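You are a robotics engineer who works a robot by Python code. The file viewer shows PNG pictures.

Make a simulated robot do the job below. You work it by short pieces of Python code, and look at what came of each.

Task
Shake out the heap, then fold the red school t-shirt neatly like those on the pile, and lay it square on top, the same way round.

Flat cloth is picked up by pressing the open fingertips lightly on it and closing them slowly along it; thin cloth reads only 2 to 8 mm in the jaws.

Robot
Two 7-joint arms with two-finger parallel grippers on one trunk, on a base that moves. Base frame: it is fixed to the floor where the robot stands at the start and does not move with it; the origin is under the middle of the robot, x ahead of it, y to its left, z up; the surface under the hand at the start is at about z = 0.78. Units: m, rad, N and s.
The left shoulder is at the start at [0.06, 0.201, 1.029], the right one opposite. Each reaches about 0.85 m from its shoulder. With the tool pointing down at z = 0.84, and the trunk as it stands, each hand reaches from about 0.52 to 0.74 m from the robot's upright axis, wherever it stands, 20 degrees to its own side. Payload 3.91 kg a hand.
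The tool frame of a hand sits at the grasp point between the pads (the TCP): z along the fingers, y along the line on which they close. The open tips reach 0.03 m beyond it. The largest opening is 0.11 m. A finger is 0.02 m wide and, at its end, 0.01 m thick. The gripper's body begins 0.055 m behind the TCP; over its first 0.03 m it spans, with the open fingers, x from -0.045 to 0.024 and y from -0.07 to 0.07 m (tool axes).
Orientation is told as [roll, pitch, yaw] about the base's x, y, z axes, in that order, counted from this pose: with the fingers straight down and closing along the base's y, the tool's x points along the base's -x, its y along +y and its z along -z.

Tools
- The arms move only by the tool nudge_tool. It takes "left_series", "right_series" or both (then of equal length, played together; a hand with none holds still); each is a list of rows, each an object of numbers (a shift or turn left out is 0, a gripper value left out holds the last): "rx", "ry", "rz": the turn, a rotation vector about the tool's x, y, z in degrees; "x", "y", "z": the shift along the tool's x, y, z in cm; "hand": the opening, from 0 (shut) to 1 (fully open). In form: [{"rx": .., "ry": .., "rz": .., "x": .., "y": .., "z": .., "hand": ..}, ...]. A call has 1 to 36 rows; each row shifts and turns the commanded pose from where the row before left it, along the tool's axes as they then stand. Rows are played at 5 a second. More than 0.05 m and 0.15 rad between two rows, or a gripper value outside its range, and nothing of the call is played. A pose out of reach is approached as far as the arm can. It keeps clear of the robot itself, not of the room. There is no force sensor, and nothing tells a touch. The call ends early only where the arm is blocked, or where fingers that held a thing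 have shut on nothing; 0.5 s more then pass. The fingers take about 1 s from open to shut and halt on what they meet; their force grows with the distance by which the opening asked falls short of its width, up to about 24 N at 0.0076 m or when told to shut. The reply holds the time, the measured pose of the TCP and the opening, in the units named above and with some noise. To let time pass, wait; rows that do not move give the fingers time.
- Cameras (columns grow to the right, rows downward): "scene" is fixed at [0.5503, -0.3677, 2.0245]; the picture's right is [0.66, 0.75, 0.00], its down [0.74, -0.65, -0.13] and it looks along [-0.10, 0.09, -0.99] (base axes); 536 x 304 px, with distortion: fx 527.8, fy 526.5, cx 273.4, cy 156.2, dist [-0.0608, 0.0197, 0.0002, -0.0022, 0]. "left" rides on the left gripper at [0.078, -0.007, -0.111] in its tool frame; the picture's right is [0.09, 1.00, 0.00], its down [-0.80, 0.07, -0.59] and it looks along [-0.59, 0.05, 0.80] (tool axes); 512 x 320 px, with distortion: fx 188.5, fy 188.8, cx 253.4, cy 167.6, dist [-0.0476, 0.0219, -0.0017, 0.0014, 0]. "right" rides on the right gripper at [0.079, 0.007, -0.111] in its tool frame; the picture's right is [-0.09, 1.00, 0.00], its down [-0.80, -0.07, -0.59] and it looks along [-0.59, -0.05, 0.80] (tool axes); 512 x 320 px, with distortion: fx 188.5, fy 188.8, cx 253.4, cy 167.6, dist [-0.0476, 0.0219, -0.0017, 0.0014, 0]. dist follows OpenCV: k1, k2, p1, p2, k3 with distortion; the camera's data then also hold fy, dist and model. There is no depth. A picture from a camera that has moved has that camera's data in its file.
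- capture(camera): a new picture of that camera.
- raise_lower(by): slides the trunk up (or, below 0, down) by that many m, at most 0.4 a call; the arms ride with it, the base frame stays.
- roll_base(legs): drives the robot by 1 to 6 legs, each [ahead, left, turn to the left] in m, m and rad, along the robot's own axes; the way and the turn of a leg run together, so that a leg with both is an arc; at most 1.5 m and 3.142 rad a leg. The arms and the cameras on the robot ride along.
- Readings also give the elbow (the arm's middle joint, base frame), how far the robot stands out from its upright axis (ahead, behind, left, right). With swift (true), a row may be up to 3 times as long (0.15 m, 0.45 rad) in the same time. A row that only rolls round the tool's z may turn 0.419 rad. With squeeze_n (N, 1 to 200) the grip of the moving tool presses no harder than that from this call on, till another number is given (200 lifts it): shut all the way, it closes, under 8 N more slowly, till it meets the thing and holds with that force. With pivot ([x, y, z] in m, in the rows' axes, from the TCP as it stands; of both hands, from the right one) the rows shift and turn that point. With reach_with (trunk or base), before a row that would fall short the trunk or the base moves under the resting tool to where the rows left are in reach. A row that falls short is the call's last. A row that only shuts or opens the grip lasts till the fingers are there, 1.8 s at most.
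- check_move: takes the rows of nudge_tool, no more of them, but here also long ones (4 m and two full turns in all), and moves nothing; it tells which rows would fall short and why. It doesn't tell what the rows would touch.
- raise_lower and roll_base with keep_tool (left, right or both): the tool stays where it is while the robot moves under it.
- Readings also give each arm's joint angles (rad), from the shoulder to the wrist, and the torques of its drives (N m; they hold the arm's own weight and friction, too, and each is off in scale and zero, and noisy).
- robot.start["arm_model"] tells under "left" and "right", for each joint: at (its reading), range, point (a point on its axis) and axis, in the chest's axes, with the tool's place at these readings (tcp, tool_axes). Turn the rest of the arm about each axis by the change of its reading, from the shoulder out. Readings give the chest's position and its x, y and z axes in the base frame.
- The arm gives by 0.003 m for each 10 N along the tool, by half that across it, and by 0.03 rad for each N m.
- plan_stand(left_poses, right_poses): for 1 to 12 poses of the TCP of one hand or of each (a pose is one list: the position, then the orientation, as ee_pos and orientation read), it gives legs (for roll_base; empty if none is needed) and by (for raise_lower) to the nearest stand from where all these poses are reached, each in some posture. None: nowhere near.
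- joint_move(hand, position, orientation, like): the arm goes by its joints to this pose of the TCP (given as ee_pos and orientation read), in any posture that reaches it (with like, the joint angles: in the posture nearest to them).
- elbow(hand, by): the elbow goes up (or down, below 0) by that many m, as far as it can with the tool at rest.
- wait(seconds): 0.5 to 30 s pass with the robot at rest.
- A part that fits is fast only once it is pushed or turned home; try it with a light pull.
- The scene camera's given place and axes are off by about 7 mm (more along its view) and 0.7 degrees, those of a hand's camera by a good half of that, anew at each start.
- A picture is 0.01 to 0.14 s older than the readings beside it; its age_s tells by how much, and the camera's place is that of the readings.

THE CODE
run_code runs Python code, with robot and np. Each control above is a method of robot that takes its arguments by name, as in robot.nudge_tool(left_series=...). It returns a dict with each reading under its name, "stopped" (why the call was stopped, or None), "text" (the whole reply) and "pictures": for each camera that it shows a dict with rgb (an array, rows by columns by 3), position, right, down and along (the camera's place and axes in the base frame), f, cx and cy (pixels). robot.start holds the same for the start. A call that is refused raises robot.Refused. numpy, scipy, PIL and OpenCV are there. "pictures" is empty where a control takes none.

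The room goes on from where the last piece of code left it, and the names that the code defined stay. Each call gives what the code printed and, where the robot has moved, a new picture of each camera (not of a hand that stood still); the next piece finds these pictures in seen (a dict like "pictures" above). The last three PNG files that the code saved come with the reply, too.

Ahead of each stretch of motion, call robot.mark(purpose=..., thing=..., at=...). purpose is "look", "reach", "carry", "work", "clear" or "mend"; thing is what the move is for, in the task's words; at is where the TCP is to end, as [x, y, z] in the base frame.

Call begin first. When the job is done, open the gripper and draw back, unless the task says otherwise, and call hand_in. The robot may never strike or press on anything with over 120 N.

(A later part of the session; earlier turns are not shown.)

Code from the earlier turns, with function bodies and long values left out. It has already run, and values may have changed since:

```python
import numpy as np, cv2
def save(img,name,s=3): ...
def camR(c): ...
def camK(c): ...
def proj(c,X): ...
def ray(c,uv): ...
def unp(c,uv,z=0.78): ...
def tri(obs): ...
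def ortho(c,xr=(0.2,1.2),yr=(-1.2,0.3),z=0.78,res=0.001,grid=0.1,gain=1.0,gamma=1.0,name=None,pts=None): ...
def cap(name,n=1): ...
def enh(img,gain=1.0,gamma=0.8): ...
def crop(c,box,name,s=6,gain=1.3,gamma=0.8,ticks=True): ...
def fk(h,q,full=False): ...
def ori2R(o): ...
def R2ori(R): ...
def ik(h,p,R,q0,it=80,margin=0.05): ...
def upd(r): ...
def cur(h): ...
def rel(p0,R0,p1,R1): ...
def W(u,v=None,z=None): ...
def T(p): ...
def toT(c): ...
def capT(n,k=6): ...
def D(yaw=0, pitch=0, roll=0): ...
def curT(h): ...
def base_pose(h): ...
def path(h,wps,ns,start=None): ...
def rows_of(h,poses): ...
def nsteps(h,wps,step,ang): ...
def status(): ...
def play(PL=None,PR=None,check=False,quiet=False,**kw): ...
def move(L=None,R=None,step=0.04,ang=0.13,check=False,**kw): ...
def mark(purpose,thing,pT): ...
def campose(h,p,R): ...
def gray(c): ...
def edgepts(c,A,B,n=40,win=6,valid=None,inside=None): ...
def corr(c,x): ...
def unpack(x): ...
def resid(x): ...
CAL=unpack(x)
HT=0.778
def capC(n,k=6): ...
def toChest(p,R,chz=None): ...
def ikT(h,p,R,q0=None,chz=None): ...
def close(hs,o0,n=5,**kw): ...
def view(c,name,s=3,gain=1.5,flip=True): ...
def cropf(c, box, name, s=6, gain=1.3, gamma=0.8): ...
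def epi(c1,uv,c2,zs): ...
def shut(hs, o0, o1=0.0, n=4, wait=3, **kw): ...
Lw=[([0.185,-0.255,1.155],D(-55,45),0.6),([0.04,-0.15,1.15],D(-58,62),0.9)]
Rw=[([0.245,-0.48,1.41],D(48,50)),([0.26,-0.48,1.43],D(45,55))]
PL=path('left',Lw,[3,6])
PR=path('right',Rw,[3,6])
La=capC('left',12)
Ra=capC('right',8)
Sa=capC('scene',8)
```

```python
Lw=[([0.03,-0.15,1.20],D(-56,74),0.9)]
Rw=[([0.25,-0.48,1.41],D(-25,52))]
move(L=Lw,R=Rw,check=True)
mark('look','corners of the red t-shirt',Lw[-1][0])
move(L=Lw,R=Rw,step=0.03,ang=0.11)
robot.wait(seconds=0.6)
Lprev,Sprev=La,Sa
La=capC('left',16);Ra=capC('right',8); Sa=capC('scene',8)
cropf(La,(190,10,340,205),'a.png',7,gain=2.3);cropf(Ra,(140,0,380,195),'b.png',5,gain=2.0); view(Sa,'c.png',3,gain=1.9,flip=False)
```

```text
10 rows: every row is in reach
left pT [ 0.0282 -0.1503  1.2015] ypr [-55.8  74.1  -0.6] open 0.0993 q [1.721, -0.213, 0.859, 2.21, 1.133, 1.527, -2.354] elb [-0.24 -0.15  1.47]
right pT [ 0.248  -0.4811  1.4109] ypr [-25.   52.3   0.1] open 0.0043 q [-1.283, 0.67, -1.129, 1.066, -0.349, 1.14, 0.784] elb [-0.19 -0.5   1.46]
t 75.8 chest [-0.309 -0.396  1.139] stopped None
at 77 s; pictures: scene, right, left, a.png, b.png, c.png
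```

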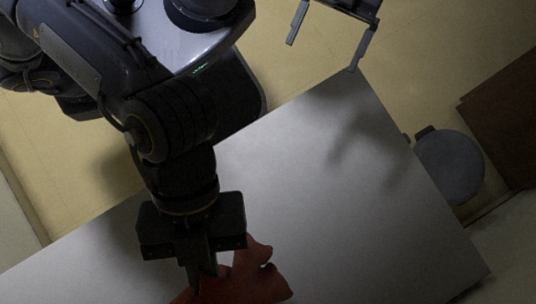

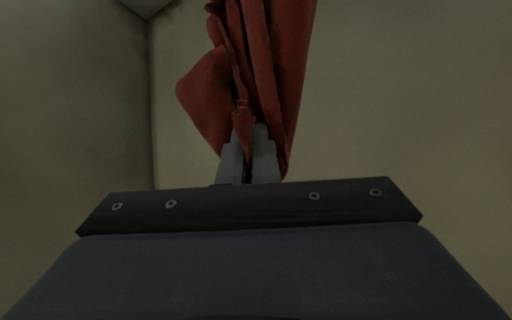

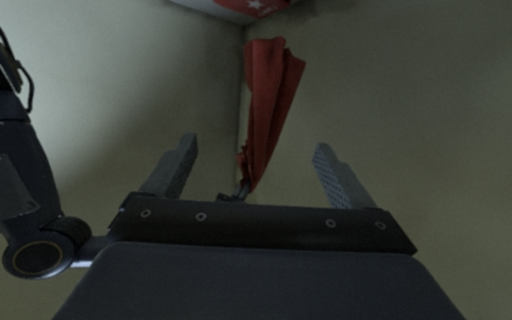

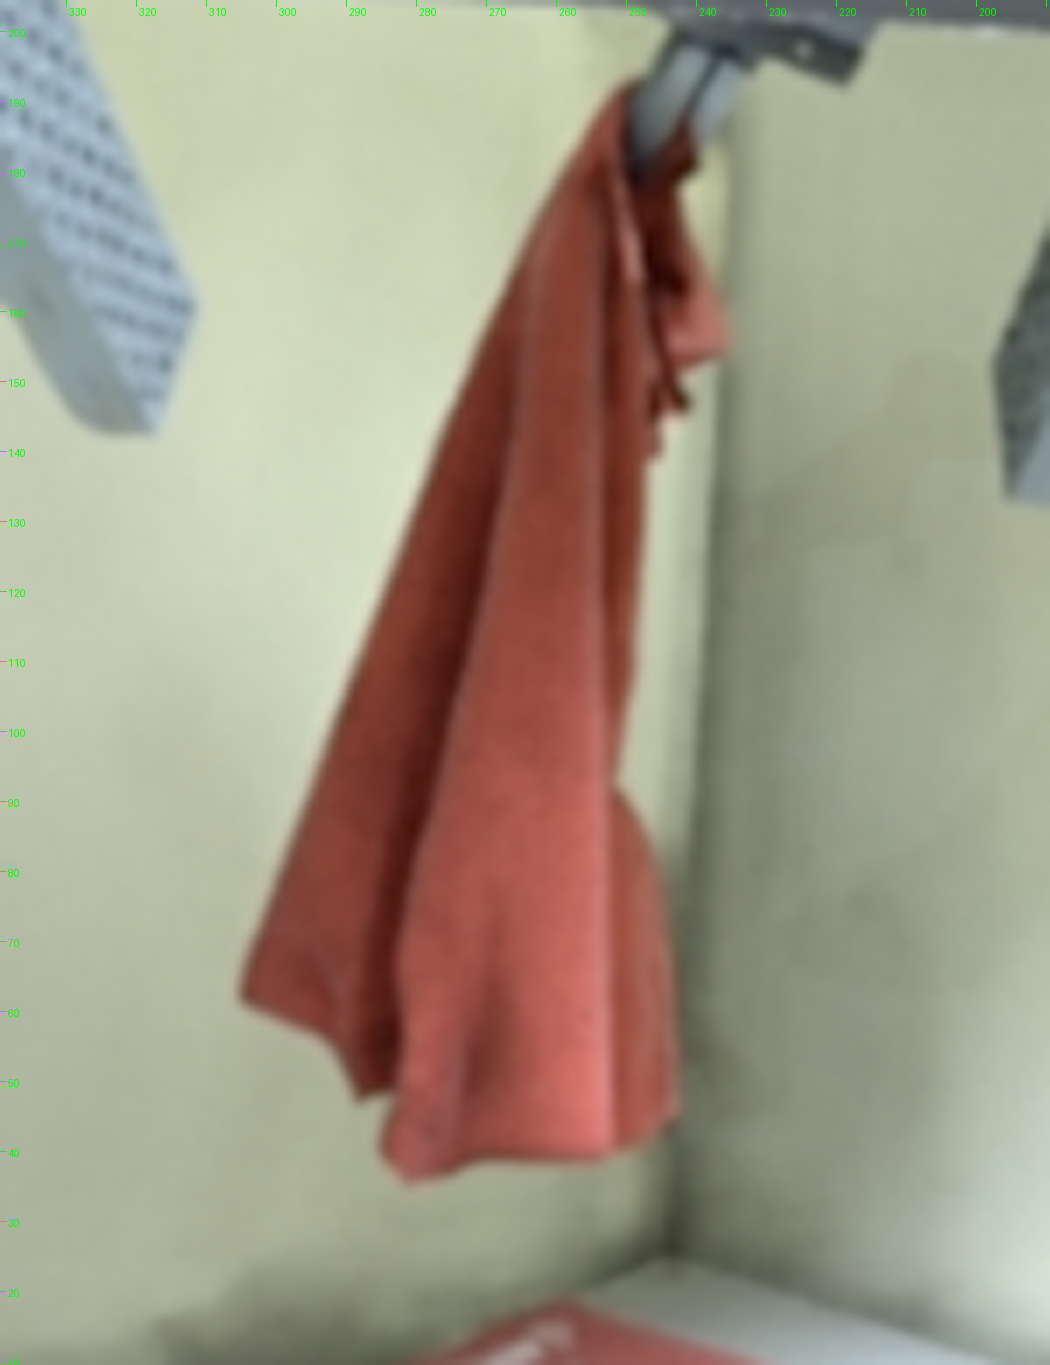

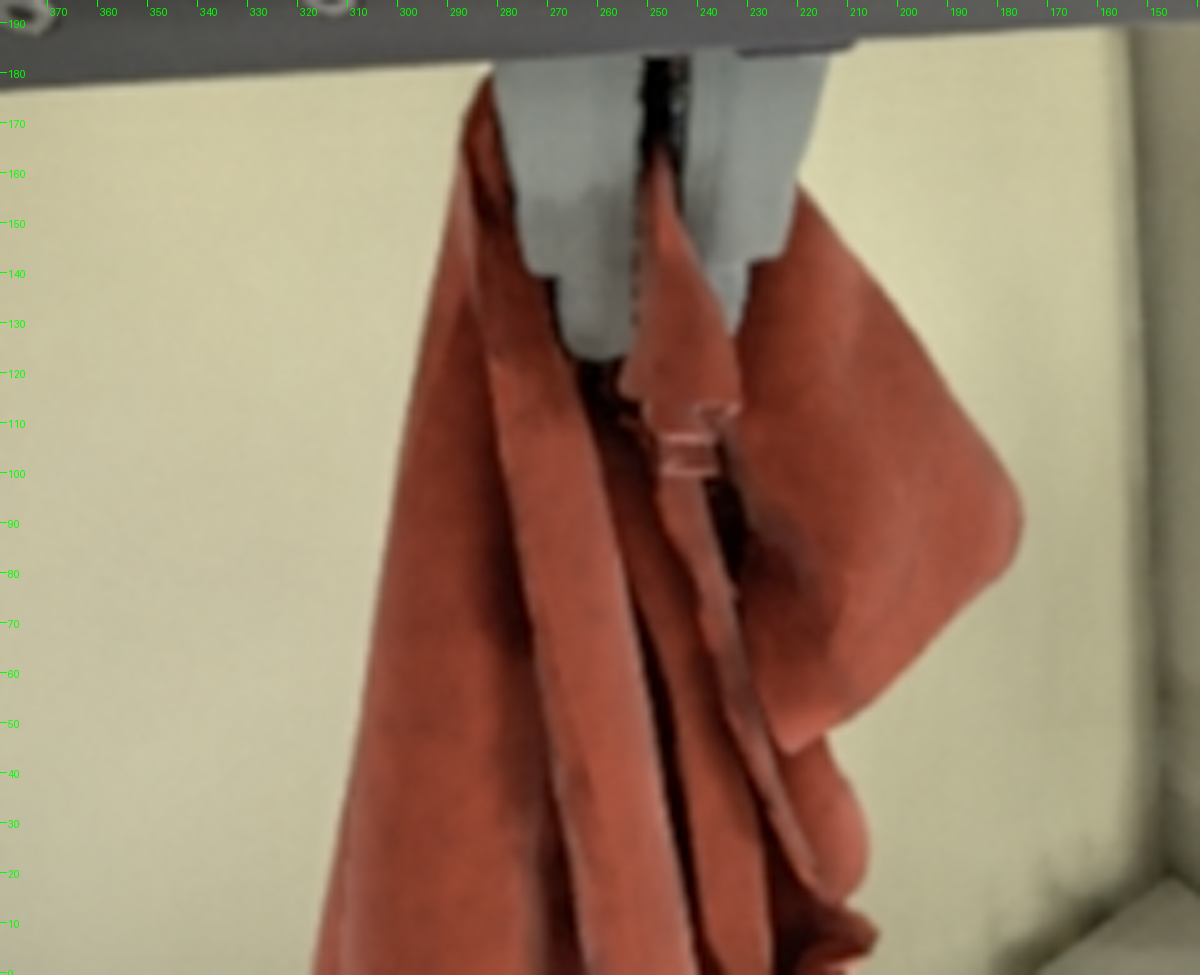

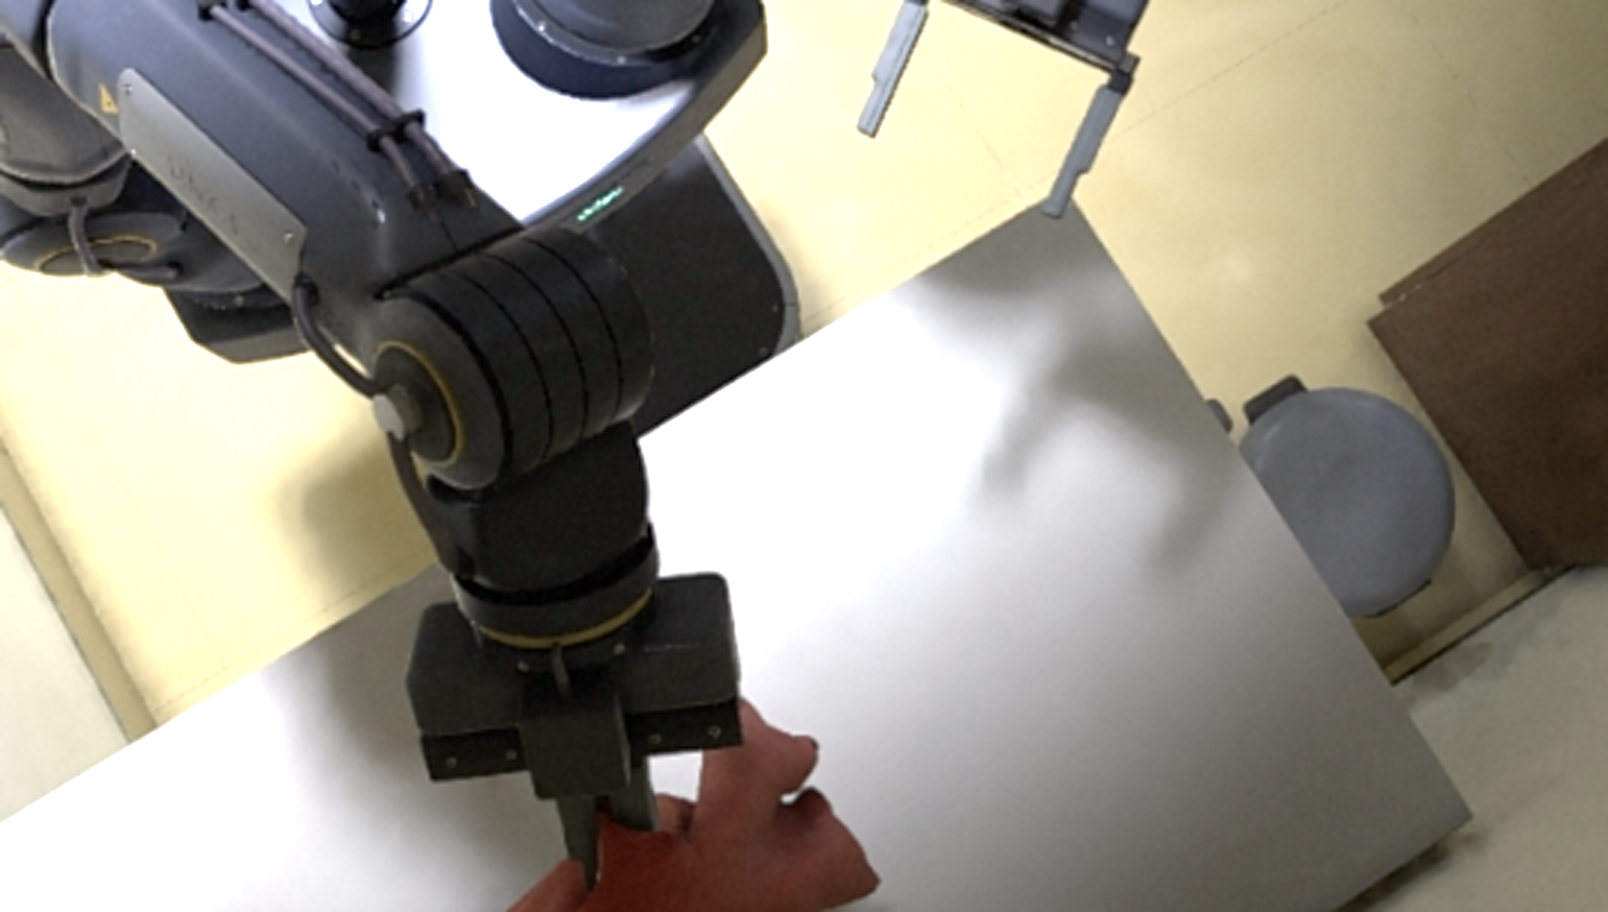

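```python
Rw=[([0.22,-0.40,1.27],D(-60,32)),([0.21,-0.39,1.20],D(-62,28)),([0.15,-0.45,1.10],D(-60,22)),([0.09,-0.52,0.99],D(-55,14)),([0.04,-0.60,0.87],D(-45,5))]
Lw=[([0.04,-0.10,1.18],D(-56,58)),([0.05,-0.09,1.16],D(-56,50)),([0.07,-0.10,1.13],D(-54,38)),([0.09,-0.12,1.09],D(-50,26)),([0.11,-0.15,1.05],D(-45,14))]
move(L=Lw,R=Rw,check=True)
```

```text
20 rows: every row is in reach
at 77 s; pictures: scene
```

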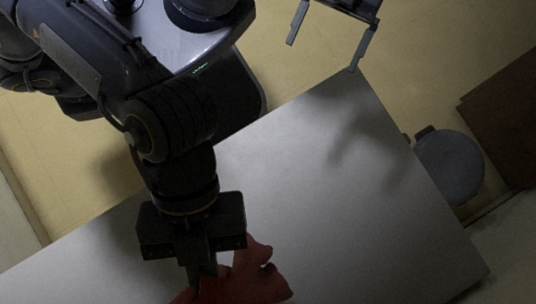

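```python
Rw[1]=([0.21,-0.39,1.215],D(-62,28))
mark('work','lay the red t-shirt out to bare its shoulders',Rw[-1][0])
move(L=Lw,R=Rw,step=0.035,ang=0.12)
La=capC('left',10);Ra=capC('right',6); Sa=capC('scene',10)
view(La,'a.png',3,gain=1.5);view(Ra,'b.png',2.5,gain=1.5); ortho(Sa,xr=(-0.05,0.45),yr=(-0.75,-0.1),z=HT+.005,res=0.0005,grid=0.05,gain=1.6,name='c.png')
```

```text
left pT [ 0.1075 -0.151   1.0508] ypr [-45.2  14.2  -0.1] open 0.0993 q [0.86, 0.351, 0.892, 2.011, -0.616, 0.817, -0.435] elb [-0.17 -0.    1.41]
right pT [ 0.0394 -0.6008  0.8704] ypr [-44.9   5.1   0.2] open 0.0043 q [-0.442, 0.86, -0.56, 2.248, 0.03, 0.07, 0.806] elb [-0.02 -0.57  1.38]
t 82.3 chest [-0.308 -0.397  1.139] stopped None
at 82 s; pictures: scene, right, left, a.png, b.png, c.png
```

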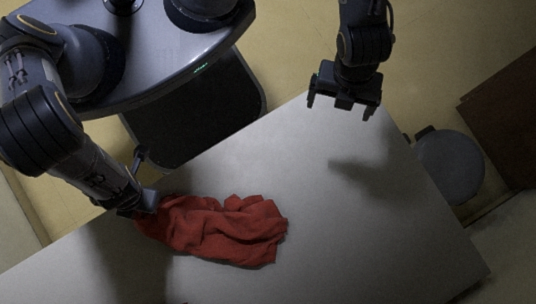

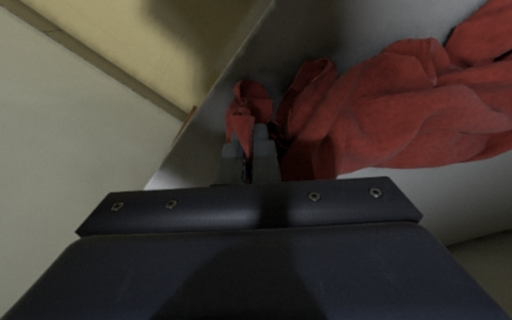

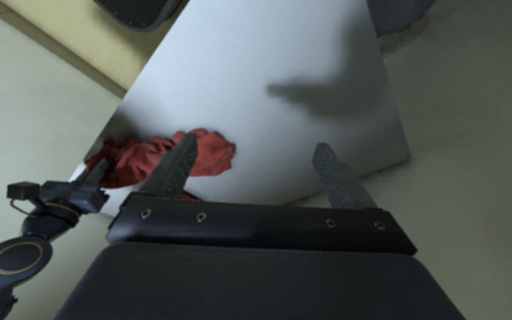

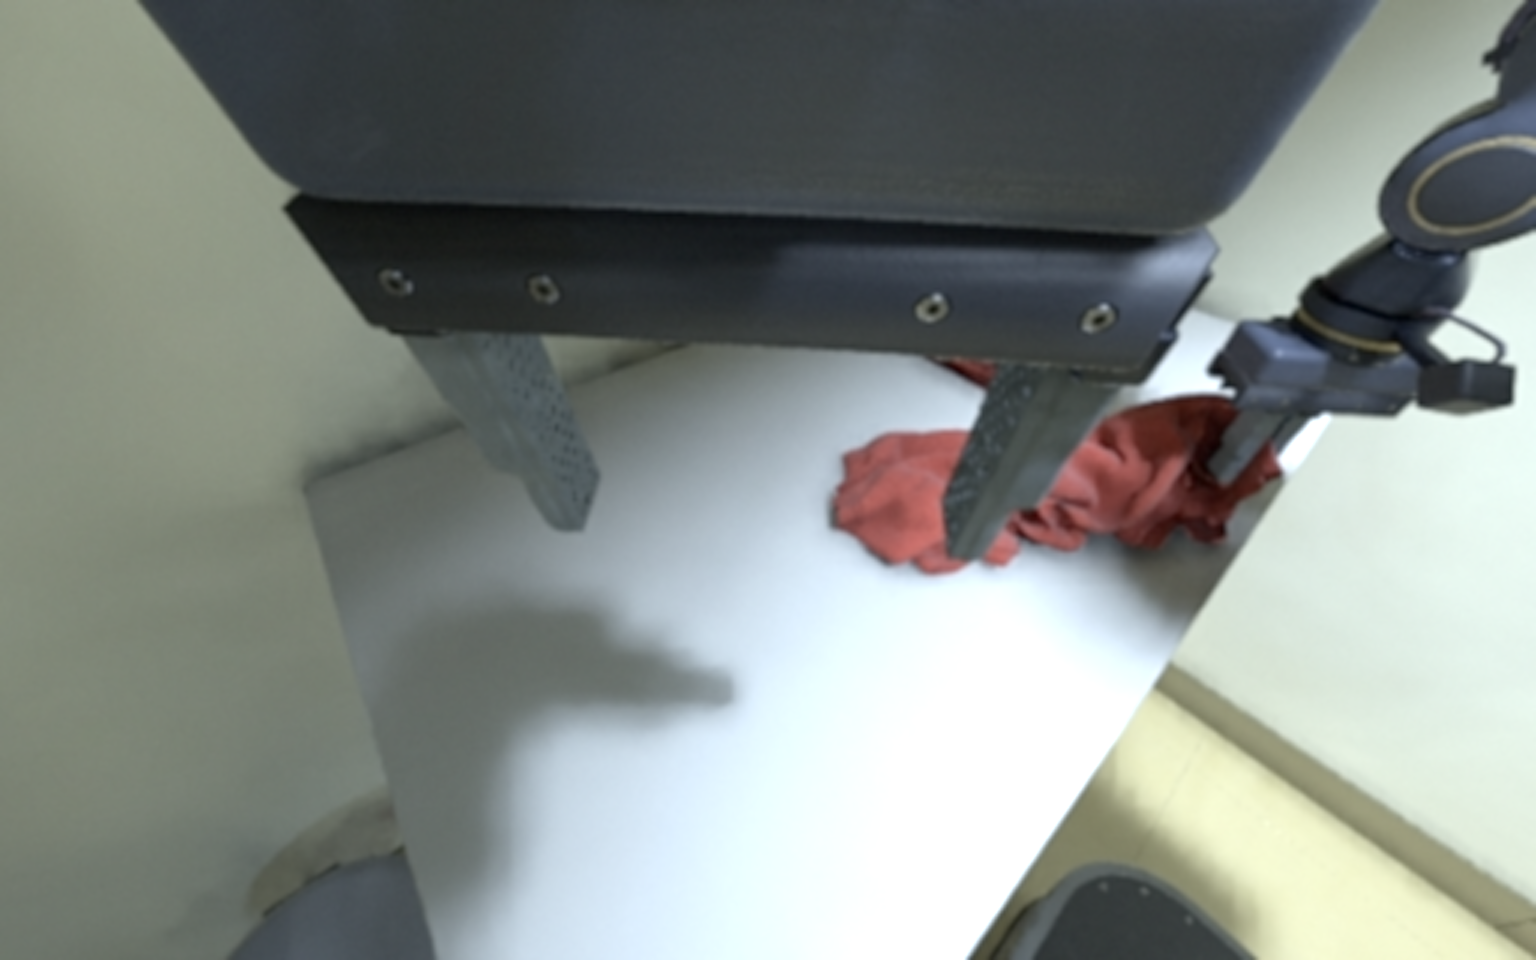

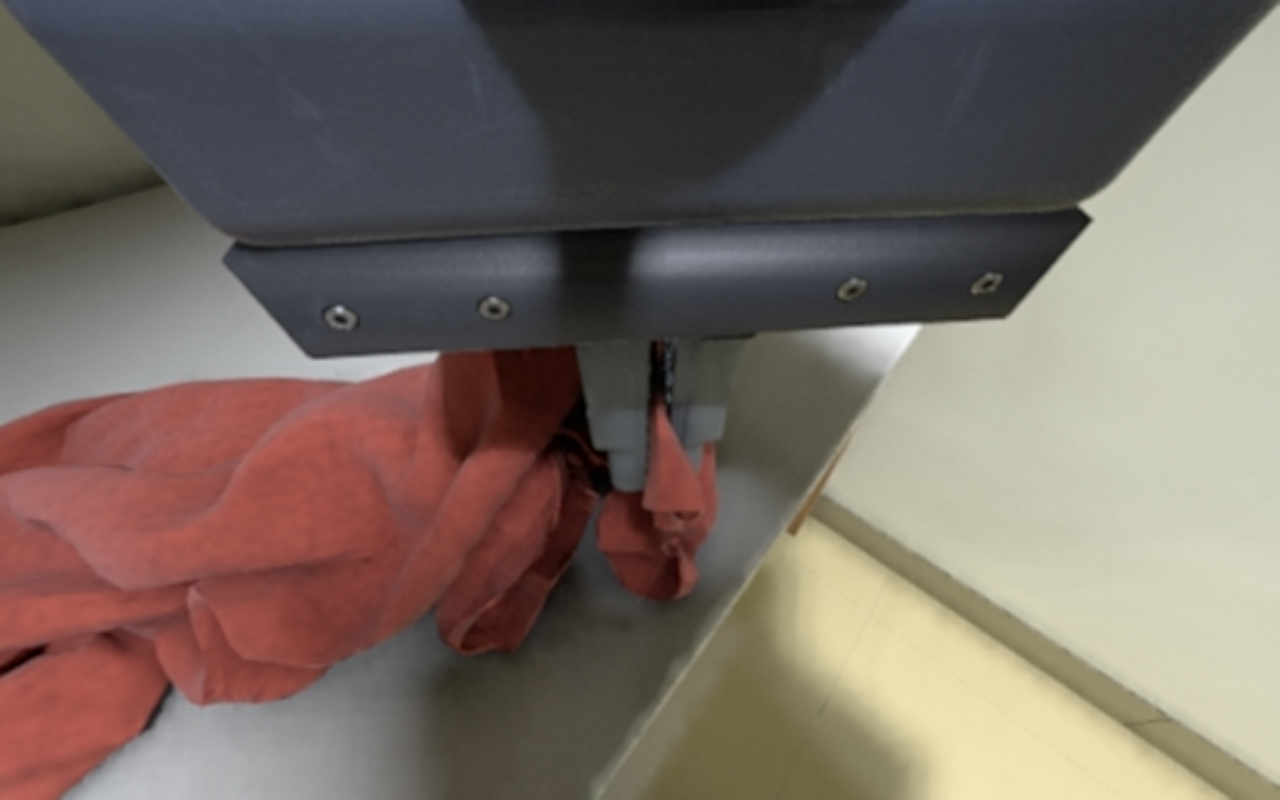

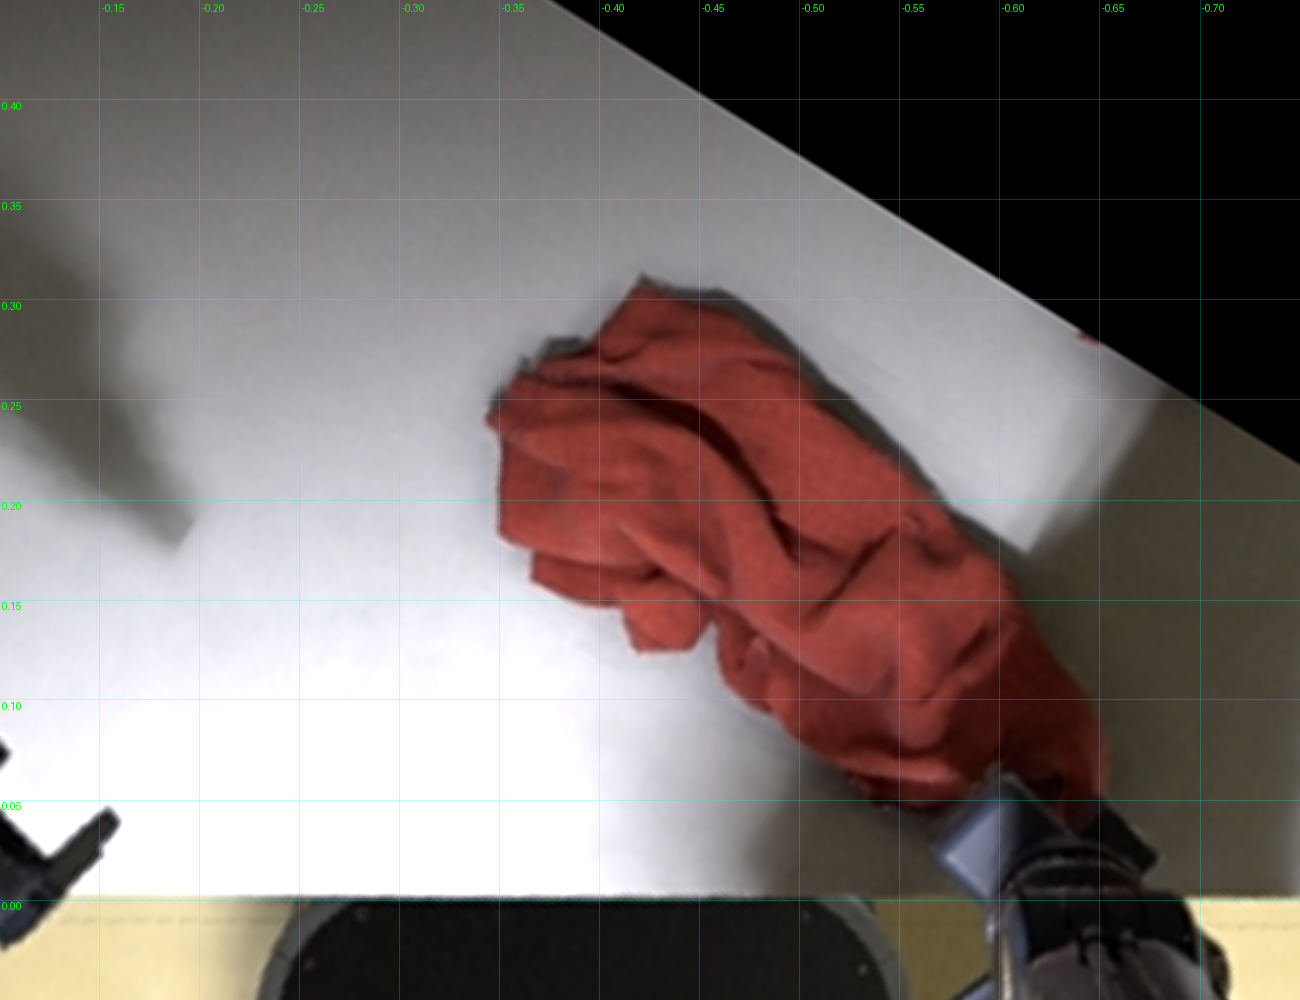

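```python
Rw=[([0.038,-0.605,0.875],D(-42,5),0.5),([0.10,-0.60,0.97],D(0,5),0.5),([0.30,-0.48,0.94],D(120,8),0.5)]
Lw=[([0.11,-0.16,1.045],D(-45,14),0.5),([0.125,-0.21,1.01],D(-45,12),0.5),([0.16,-0.32,0.94],D(-45,10),0.5)]
PL=path('left',Lw,[3,6,15]);PR=path('right',Rw,[3,6,15])
play(PL,PR,check=True)
```

```text
24 rows: every row is in reach
at 82 s; pictures: scene
```

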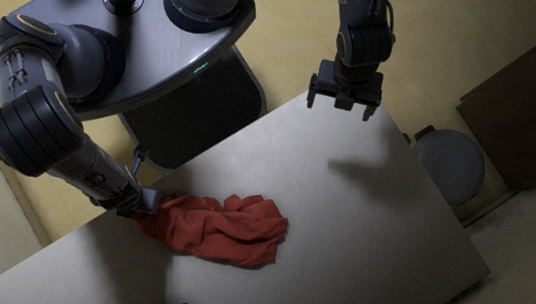

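```python
mark('reach','shoulders of the red t-shirt',Rw[-1][0])
play(PL,PR)
La=capC('left',10);Ra=capC('right',10); Sa=capC('scene',6)
ortho(La,xr=(0.08,0.38),yr=(-0.56,-0.26),z=HT+.006,res=0.0003,grid=0.02,gain=1.7,name='a.png')
ortho(Ra,xr=(0.08,0.38),yr=(-0.56,-0.26),z=HT+.006,res=0.0003,grid=0.02,gain=2.0,name='b.png')
view(La,'c.png',3,gain=1.6)
```

```text
left pT [ 0.1573 -0.3207  0.942 ] ypr [-45.2  10.1  -0.1] open 0.0548 q [0.162, 0.857, 0.548, 1.848, -1.075, 0.754, 0.288] elb [ 0.   -0.08  1.33]
right pT [ 0.3005 -0.4803  0.9413] ypr [120.   8.  -0.] open 0.0554 q [-0.017, 1.152, 0.305, 1.009, -0.538, 1.169, -1.665] elb [ 0.06 -0.64  1.27]
t 88.3 chest [-0.307 -0.397  1.139] stopped None
at 88 s; pictures: scene, right, left, a.png, b.png, c.png
```

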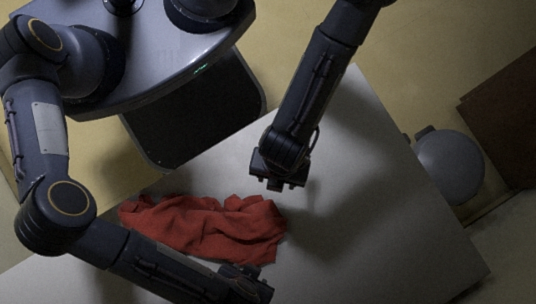

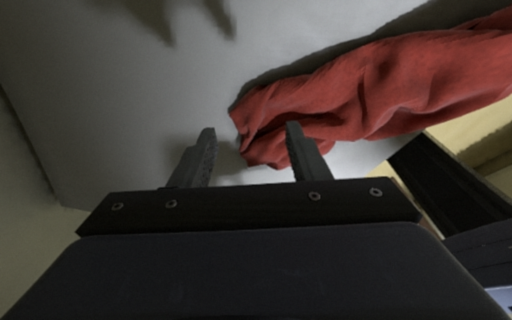

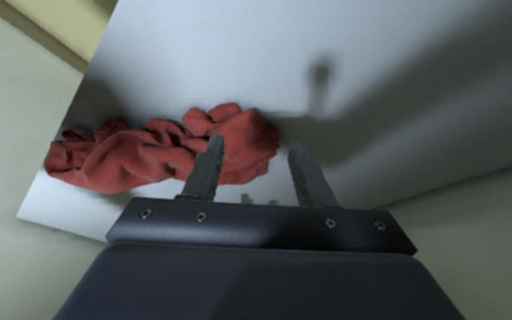

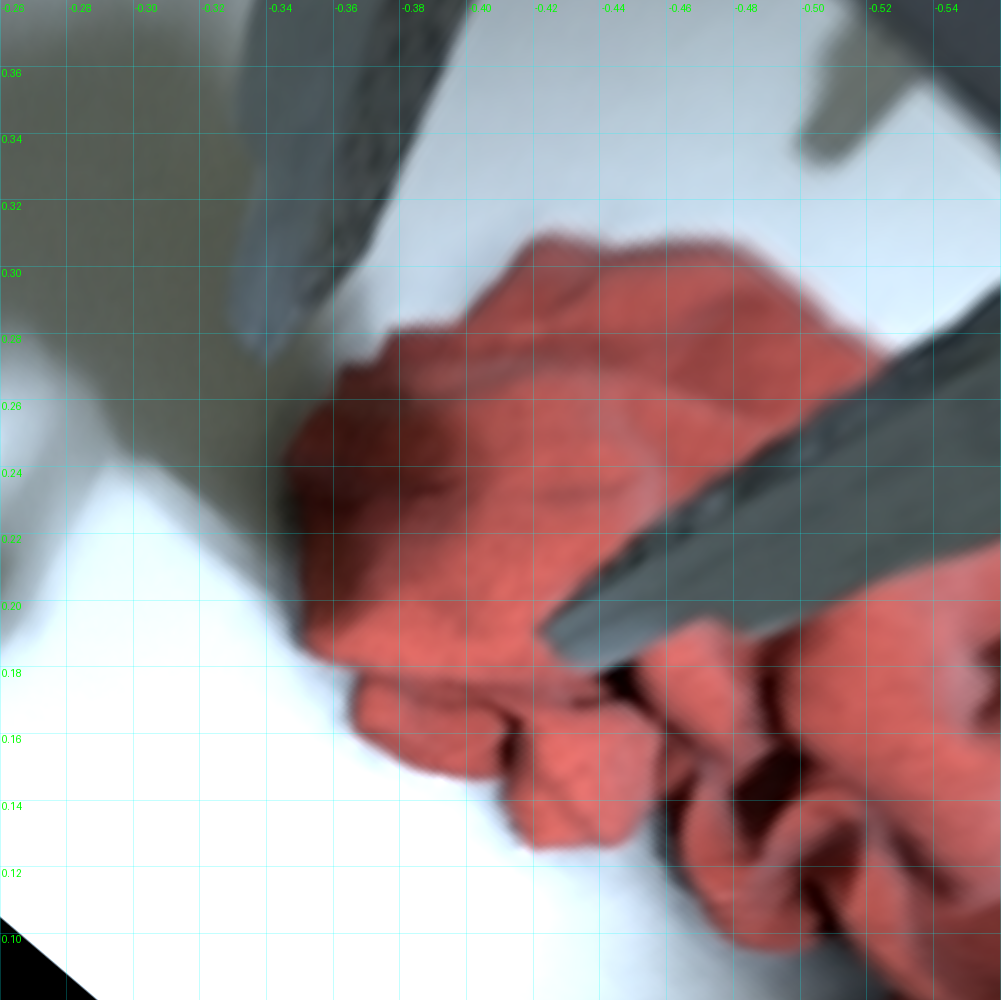

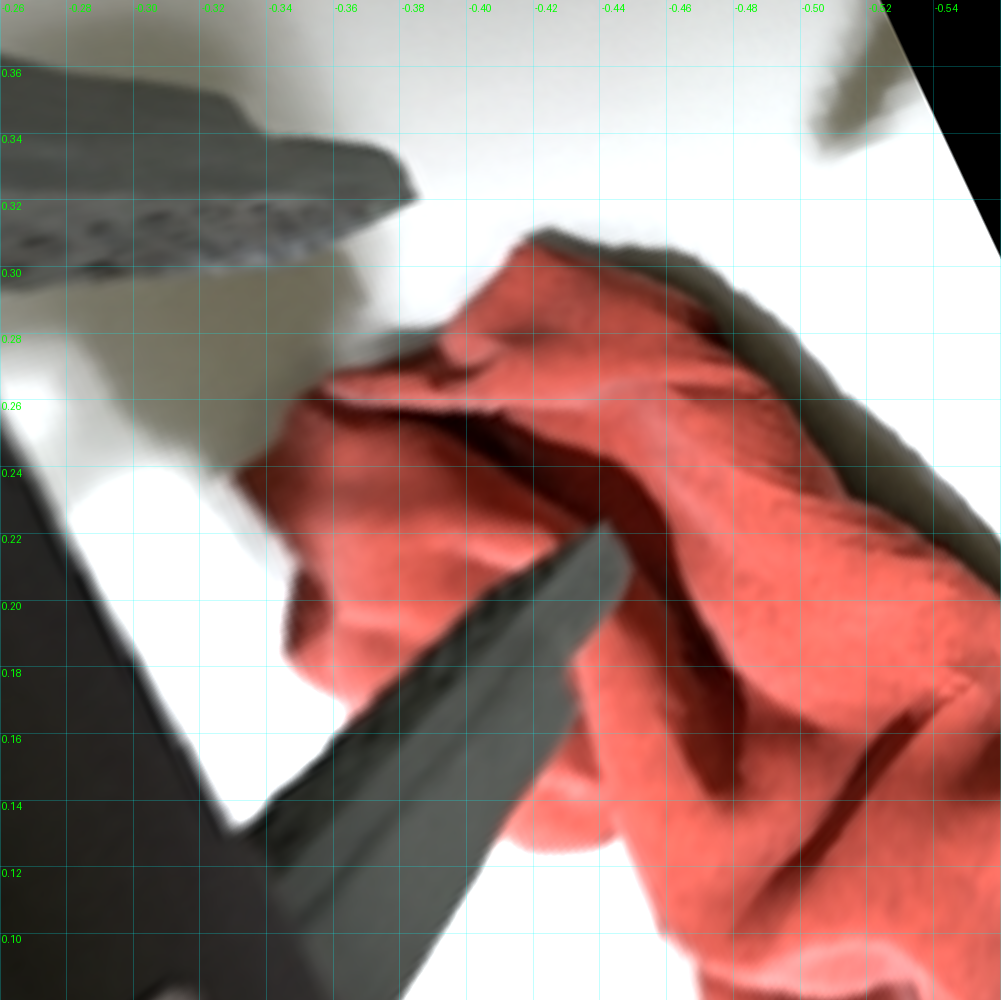

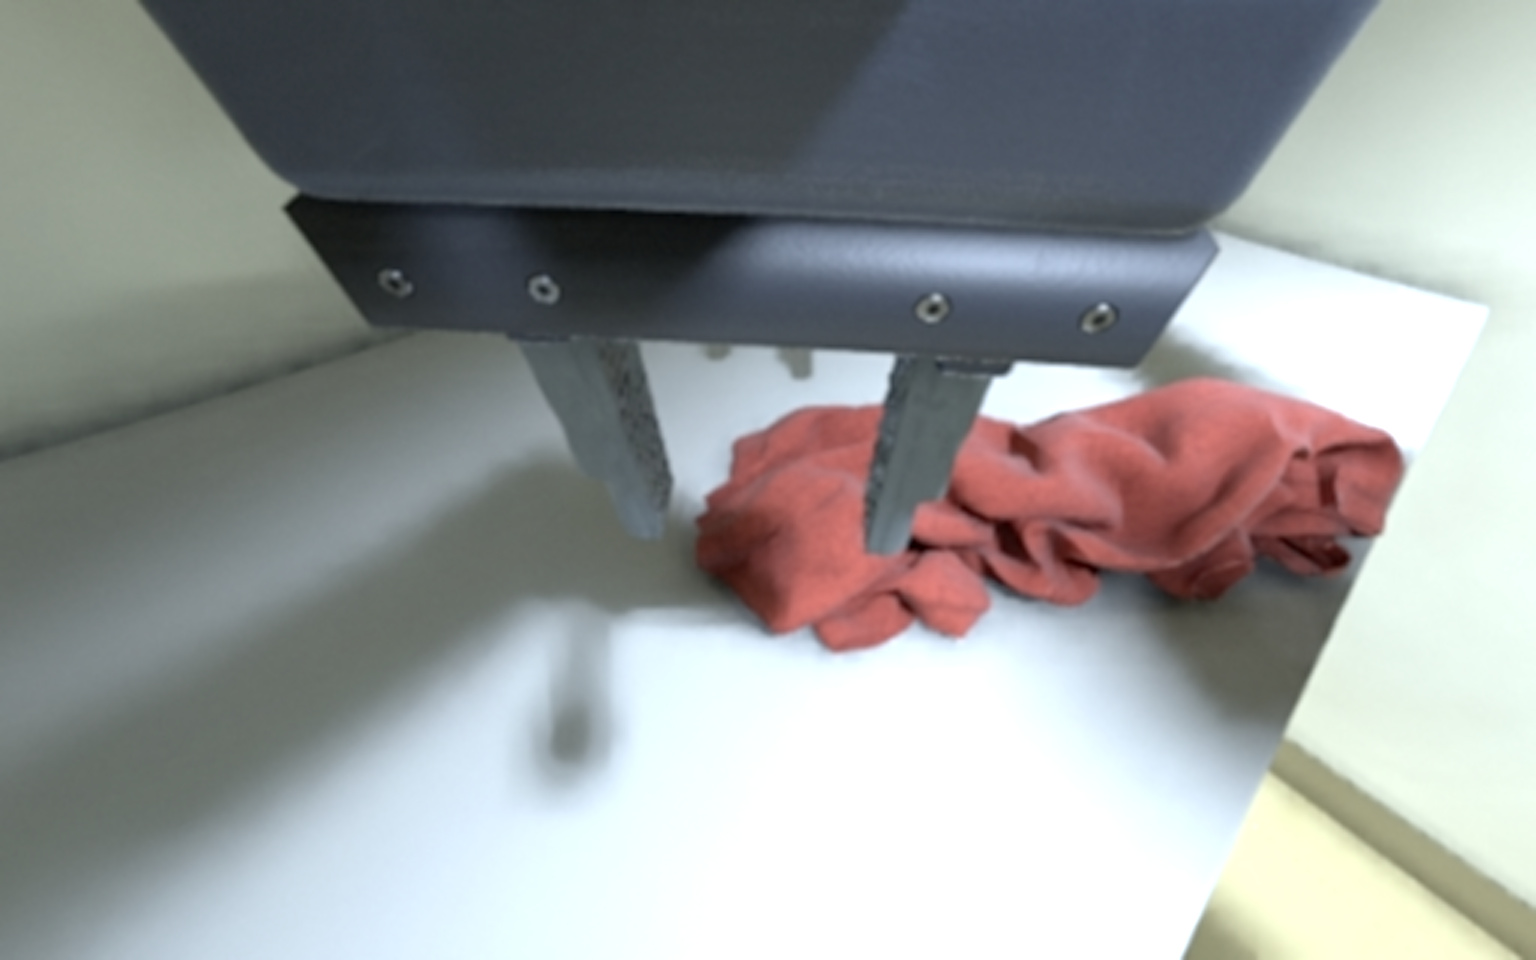

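```python
La=capC('left',24); Sa=capC('scene',16)
cropf(La,(35,105,165,200),'a.png',11,gain=2.0)
ortho(Sa,xr=(-0.04,0.22),yr=(-0.72,-0.42),z=HT+.008,res=0.0003,grid=0.02,gain=2.2,name='b.png')
cropf(seen['right'] if False else Ra,(380,0,512,140),'c.png',8,gain=2.2)
```

```text
at 88 s; pictures: a.png, b.png, c.png
```

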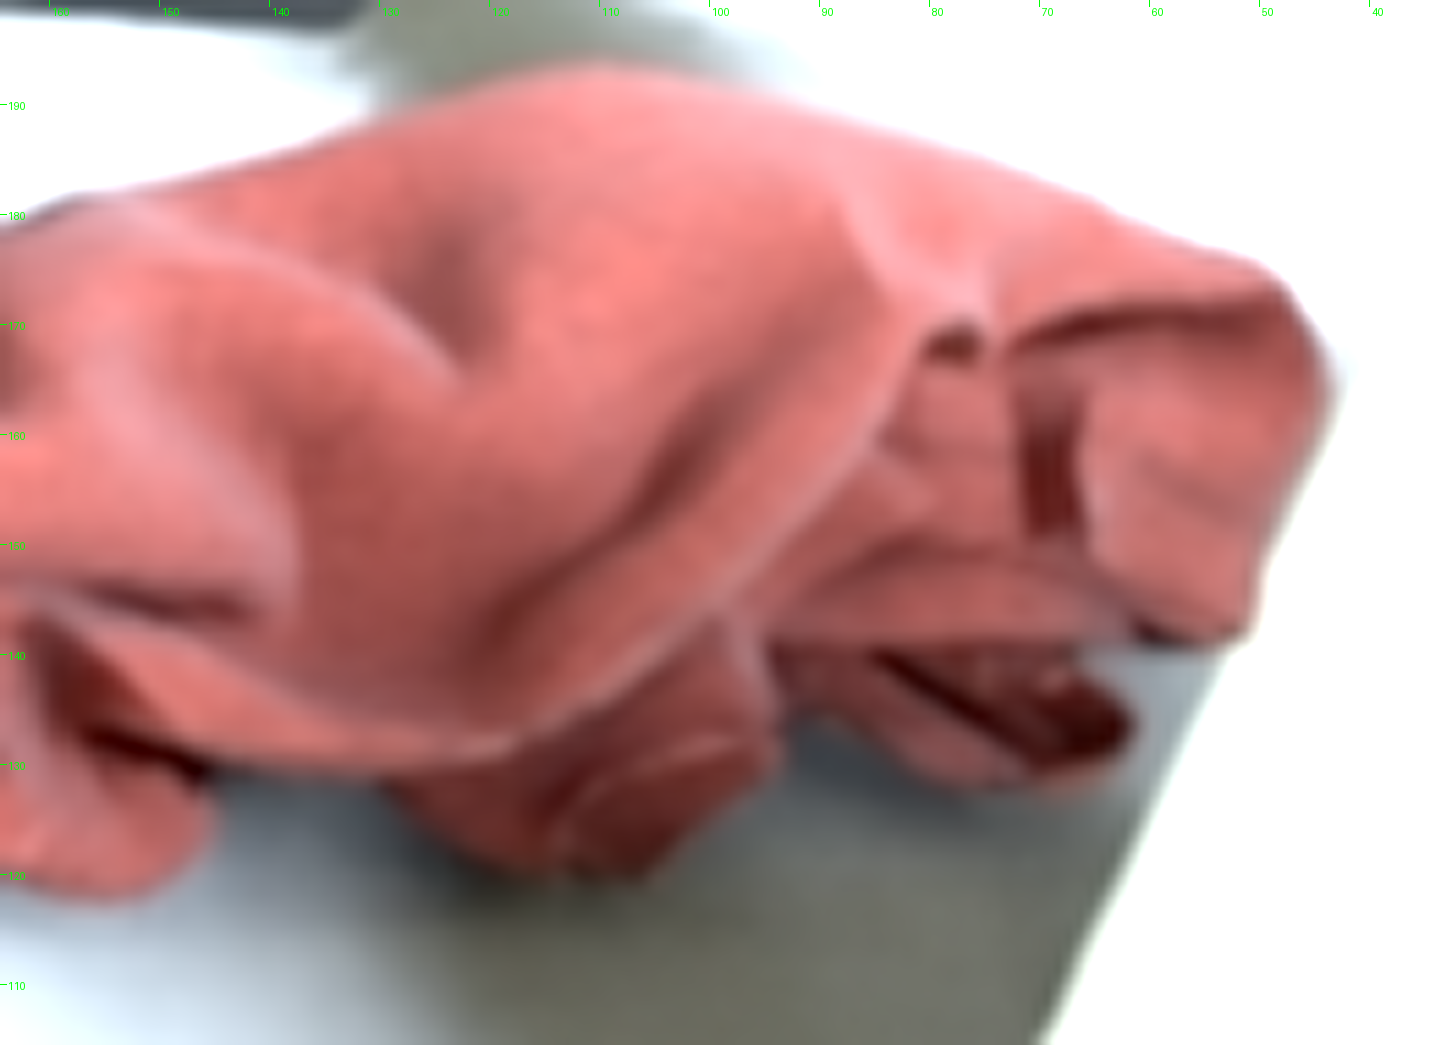

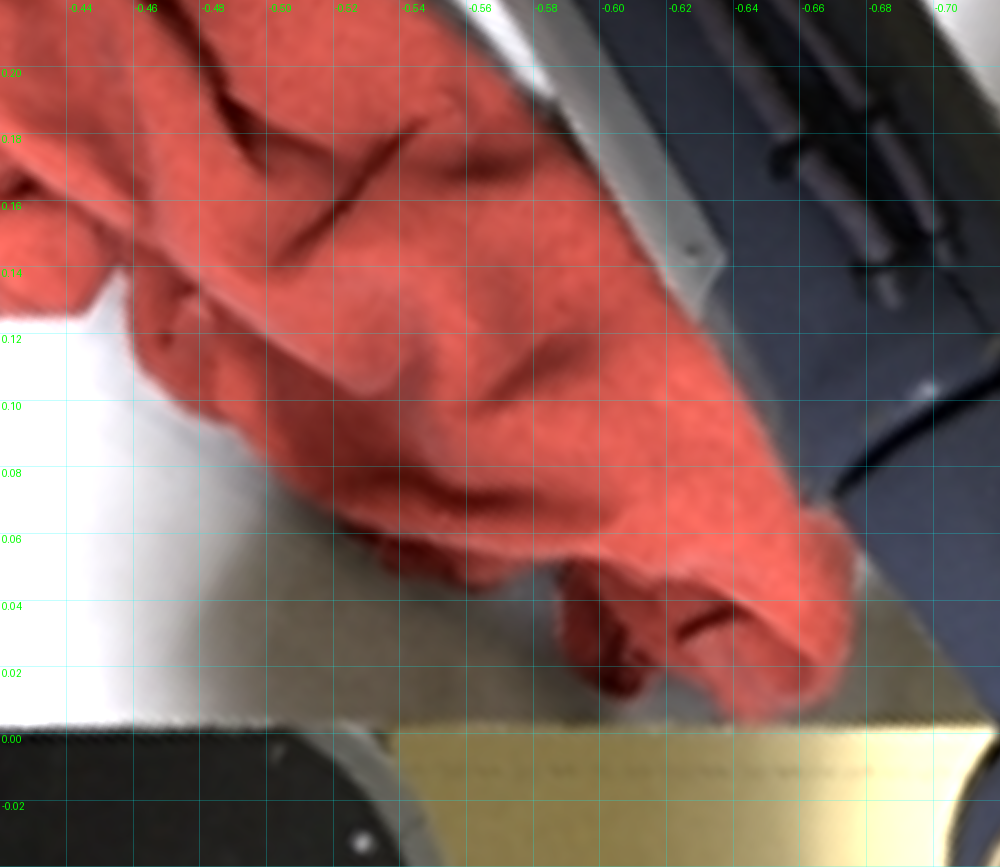

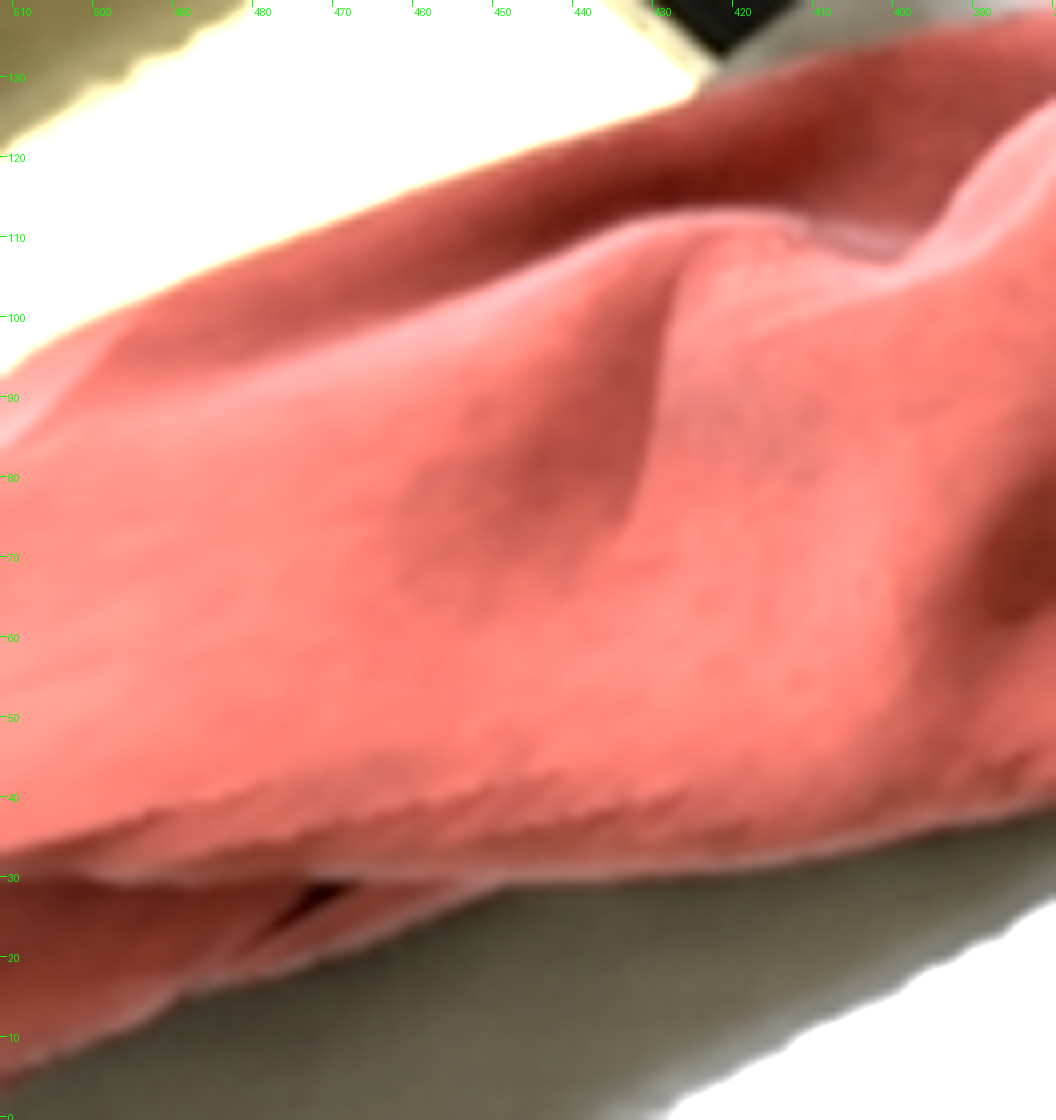

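```python
def tcp_of(tip,R): return np.array(tip,float)-0.03*R[:,2]
RL=D(-33,15); RR=D(147,15)
gL=tcp_of([0.199,-0.367,HT+0.006],RL); gR=tcp_of([0.289,-0.425,HT+0.005],RR)
Lw=[(gL+[-0.003,0.002,0.04],RL,0.38),(gL,RL,0.38,0.015)]
Rw=[(gR+[0.003,-0.002,0.04],RR,0.38),(gR,RR,0.38,0.015)]
r=move(L=Lw,R=Rw,check=True)
if 'every row' in r['text']:
    mark('reach','shoulders of the red t-shirt',gR)
    move(L=Lw,R=Rw,step=0.03)
    La=capC('left',4);Ra=capC('right',4)
    cropf(La,(150,60,370,205),'a.png',5,gain=2.0);cropf(Ra,(140,50,360,195),'b.png',5,gain=2.0)
```

```text
7 rows: every row is in reach
left pT [ 0.1904 -0.3646  0.8159] ypr [-33.3  15.3  -0.2] open 0.0416 q [-0.009, 1.192, 0.279, 1.676, -1.447, 0.475, 0.841] elb [ 0.06 -0.15  1.26]
right pT [ 0.2962 -0.4293  0.8156] ypr [147.   14.8  -0.4] open 0.0413 q [-0.031, 1.546, 0.374, 0.656, -0.583, 1.253, -2.169] elb [ 0.09 -0.59  1.15]
t 90.1 chest [-0.307 -0.397  1.139] stopped None
at 90 s; pictures: scene, right, left, a.png, b.png
```

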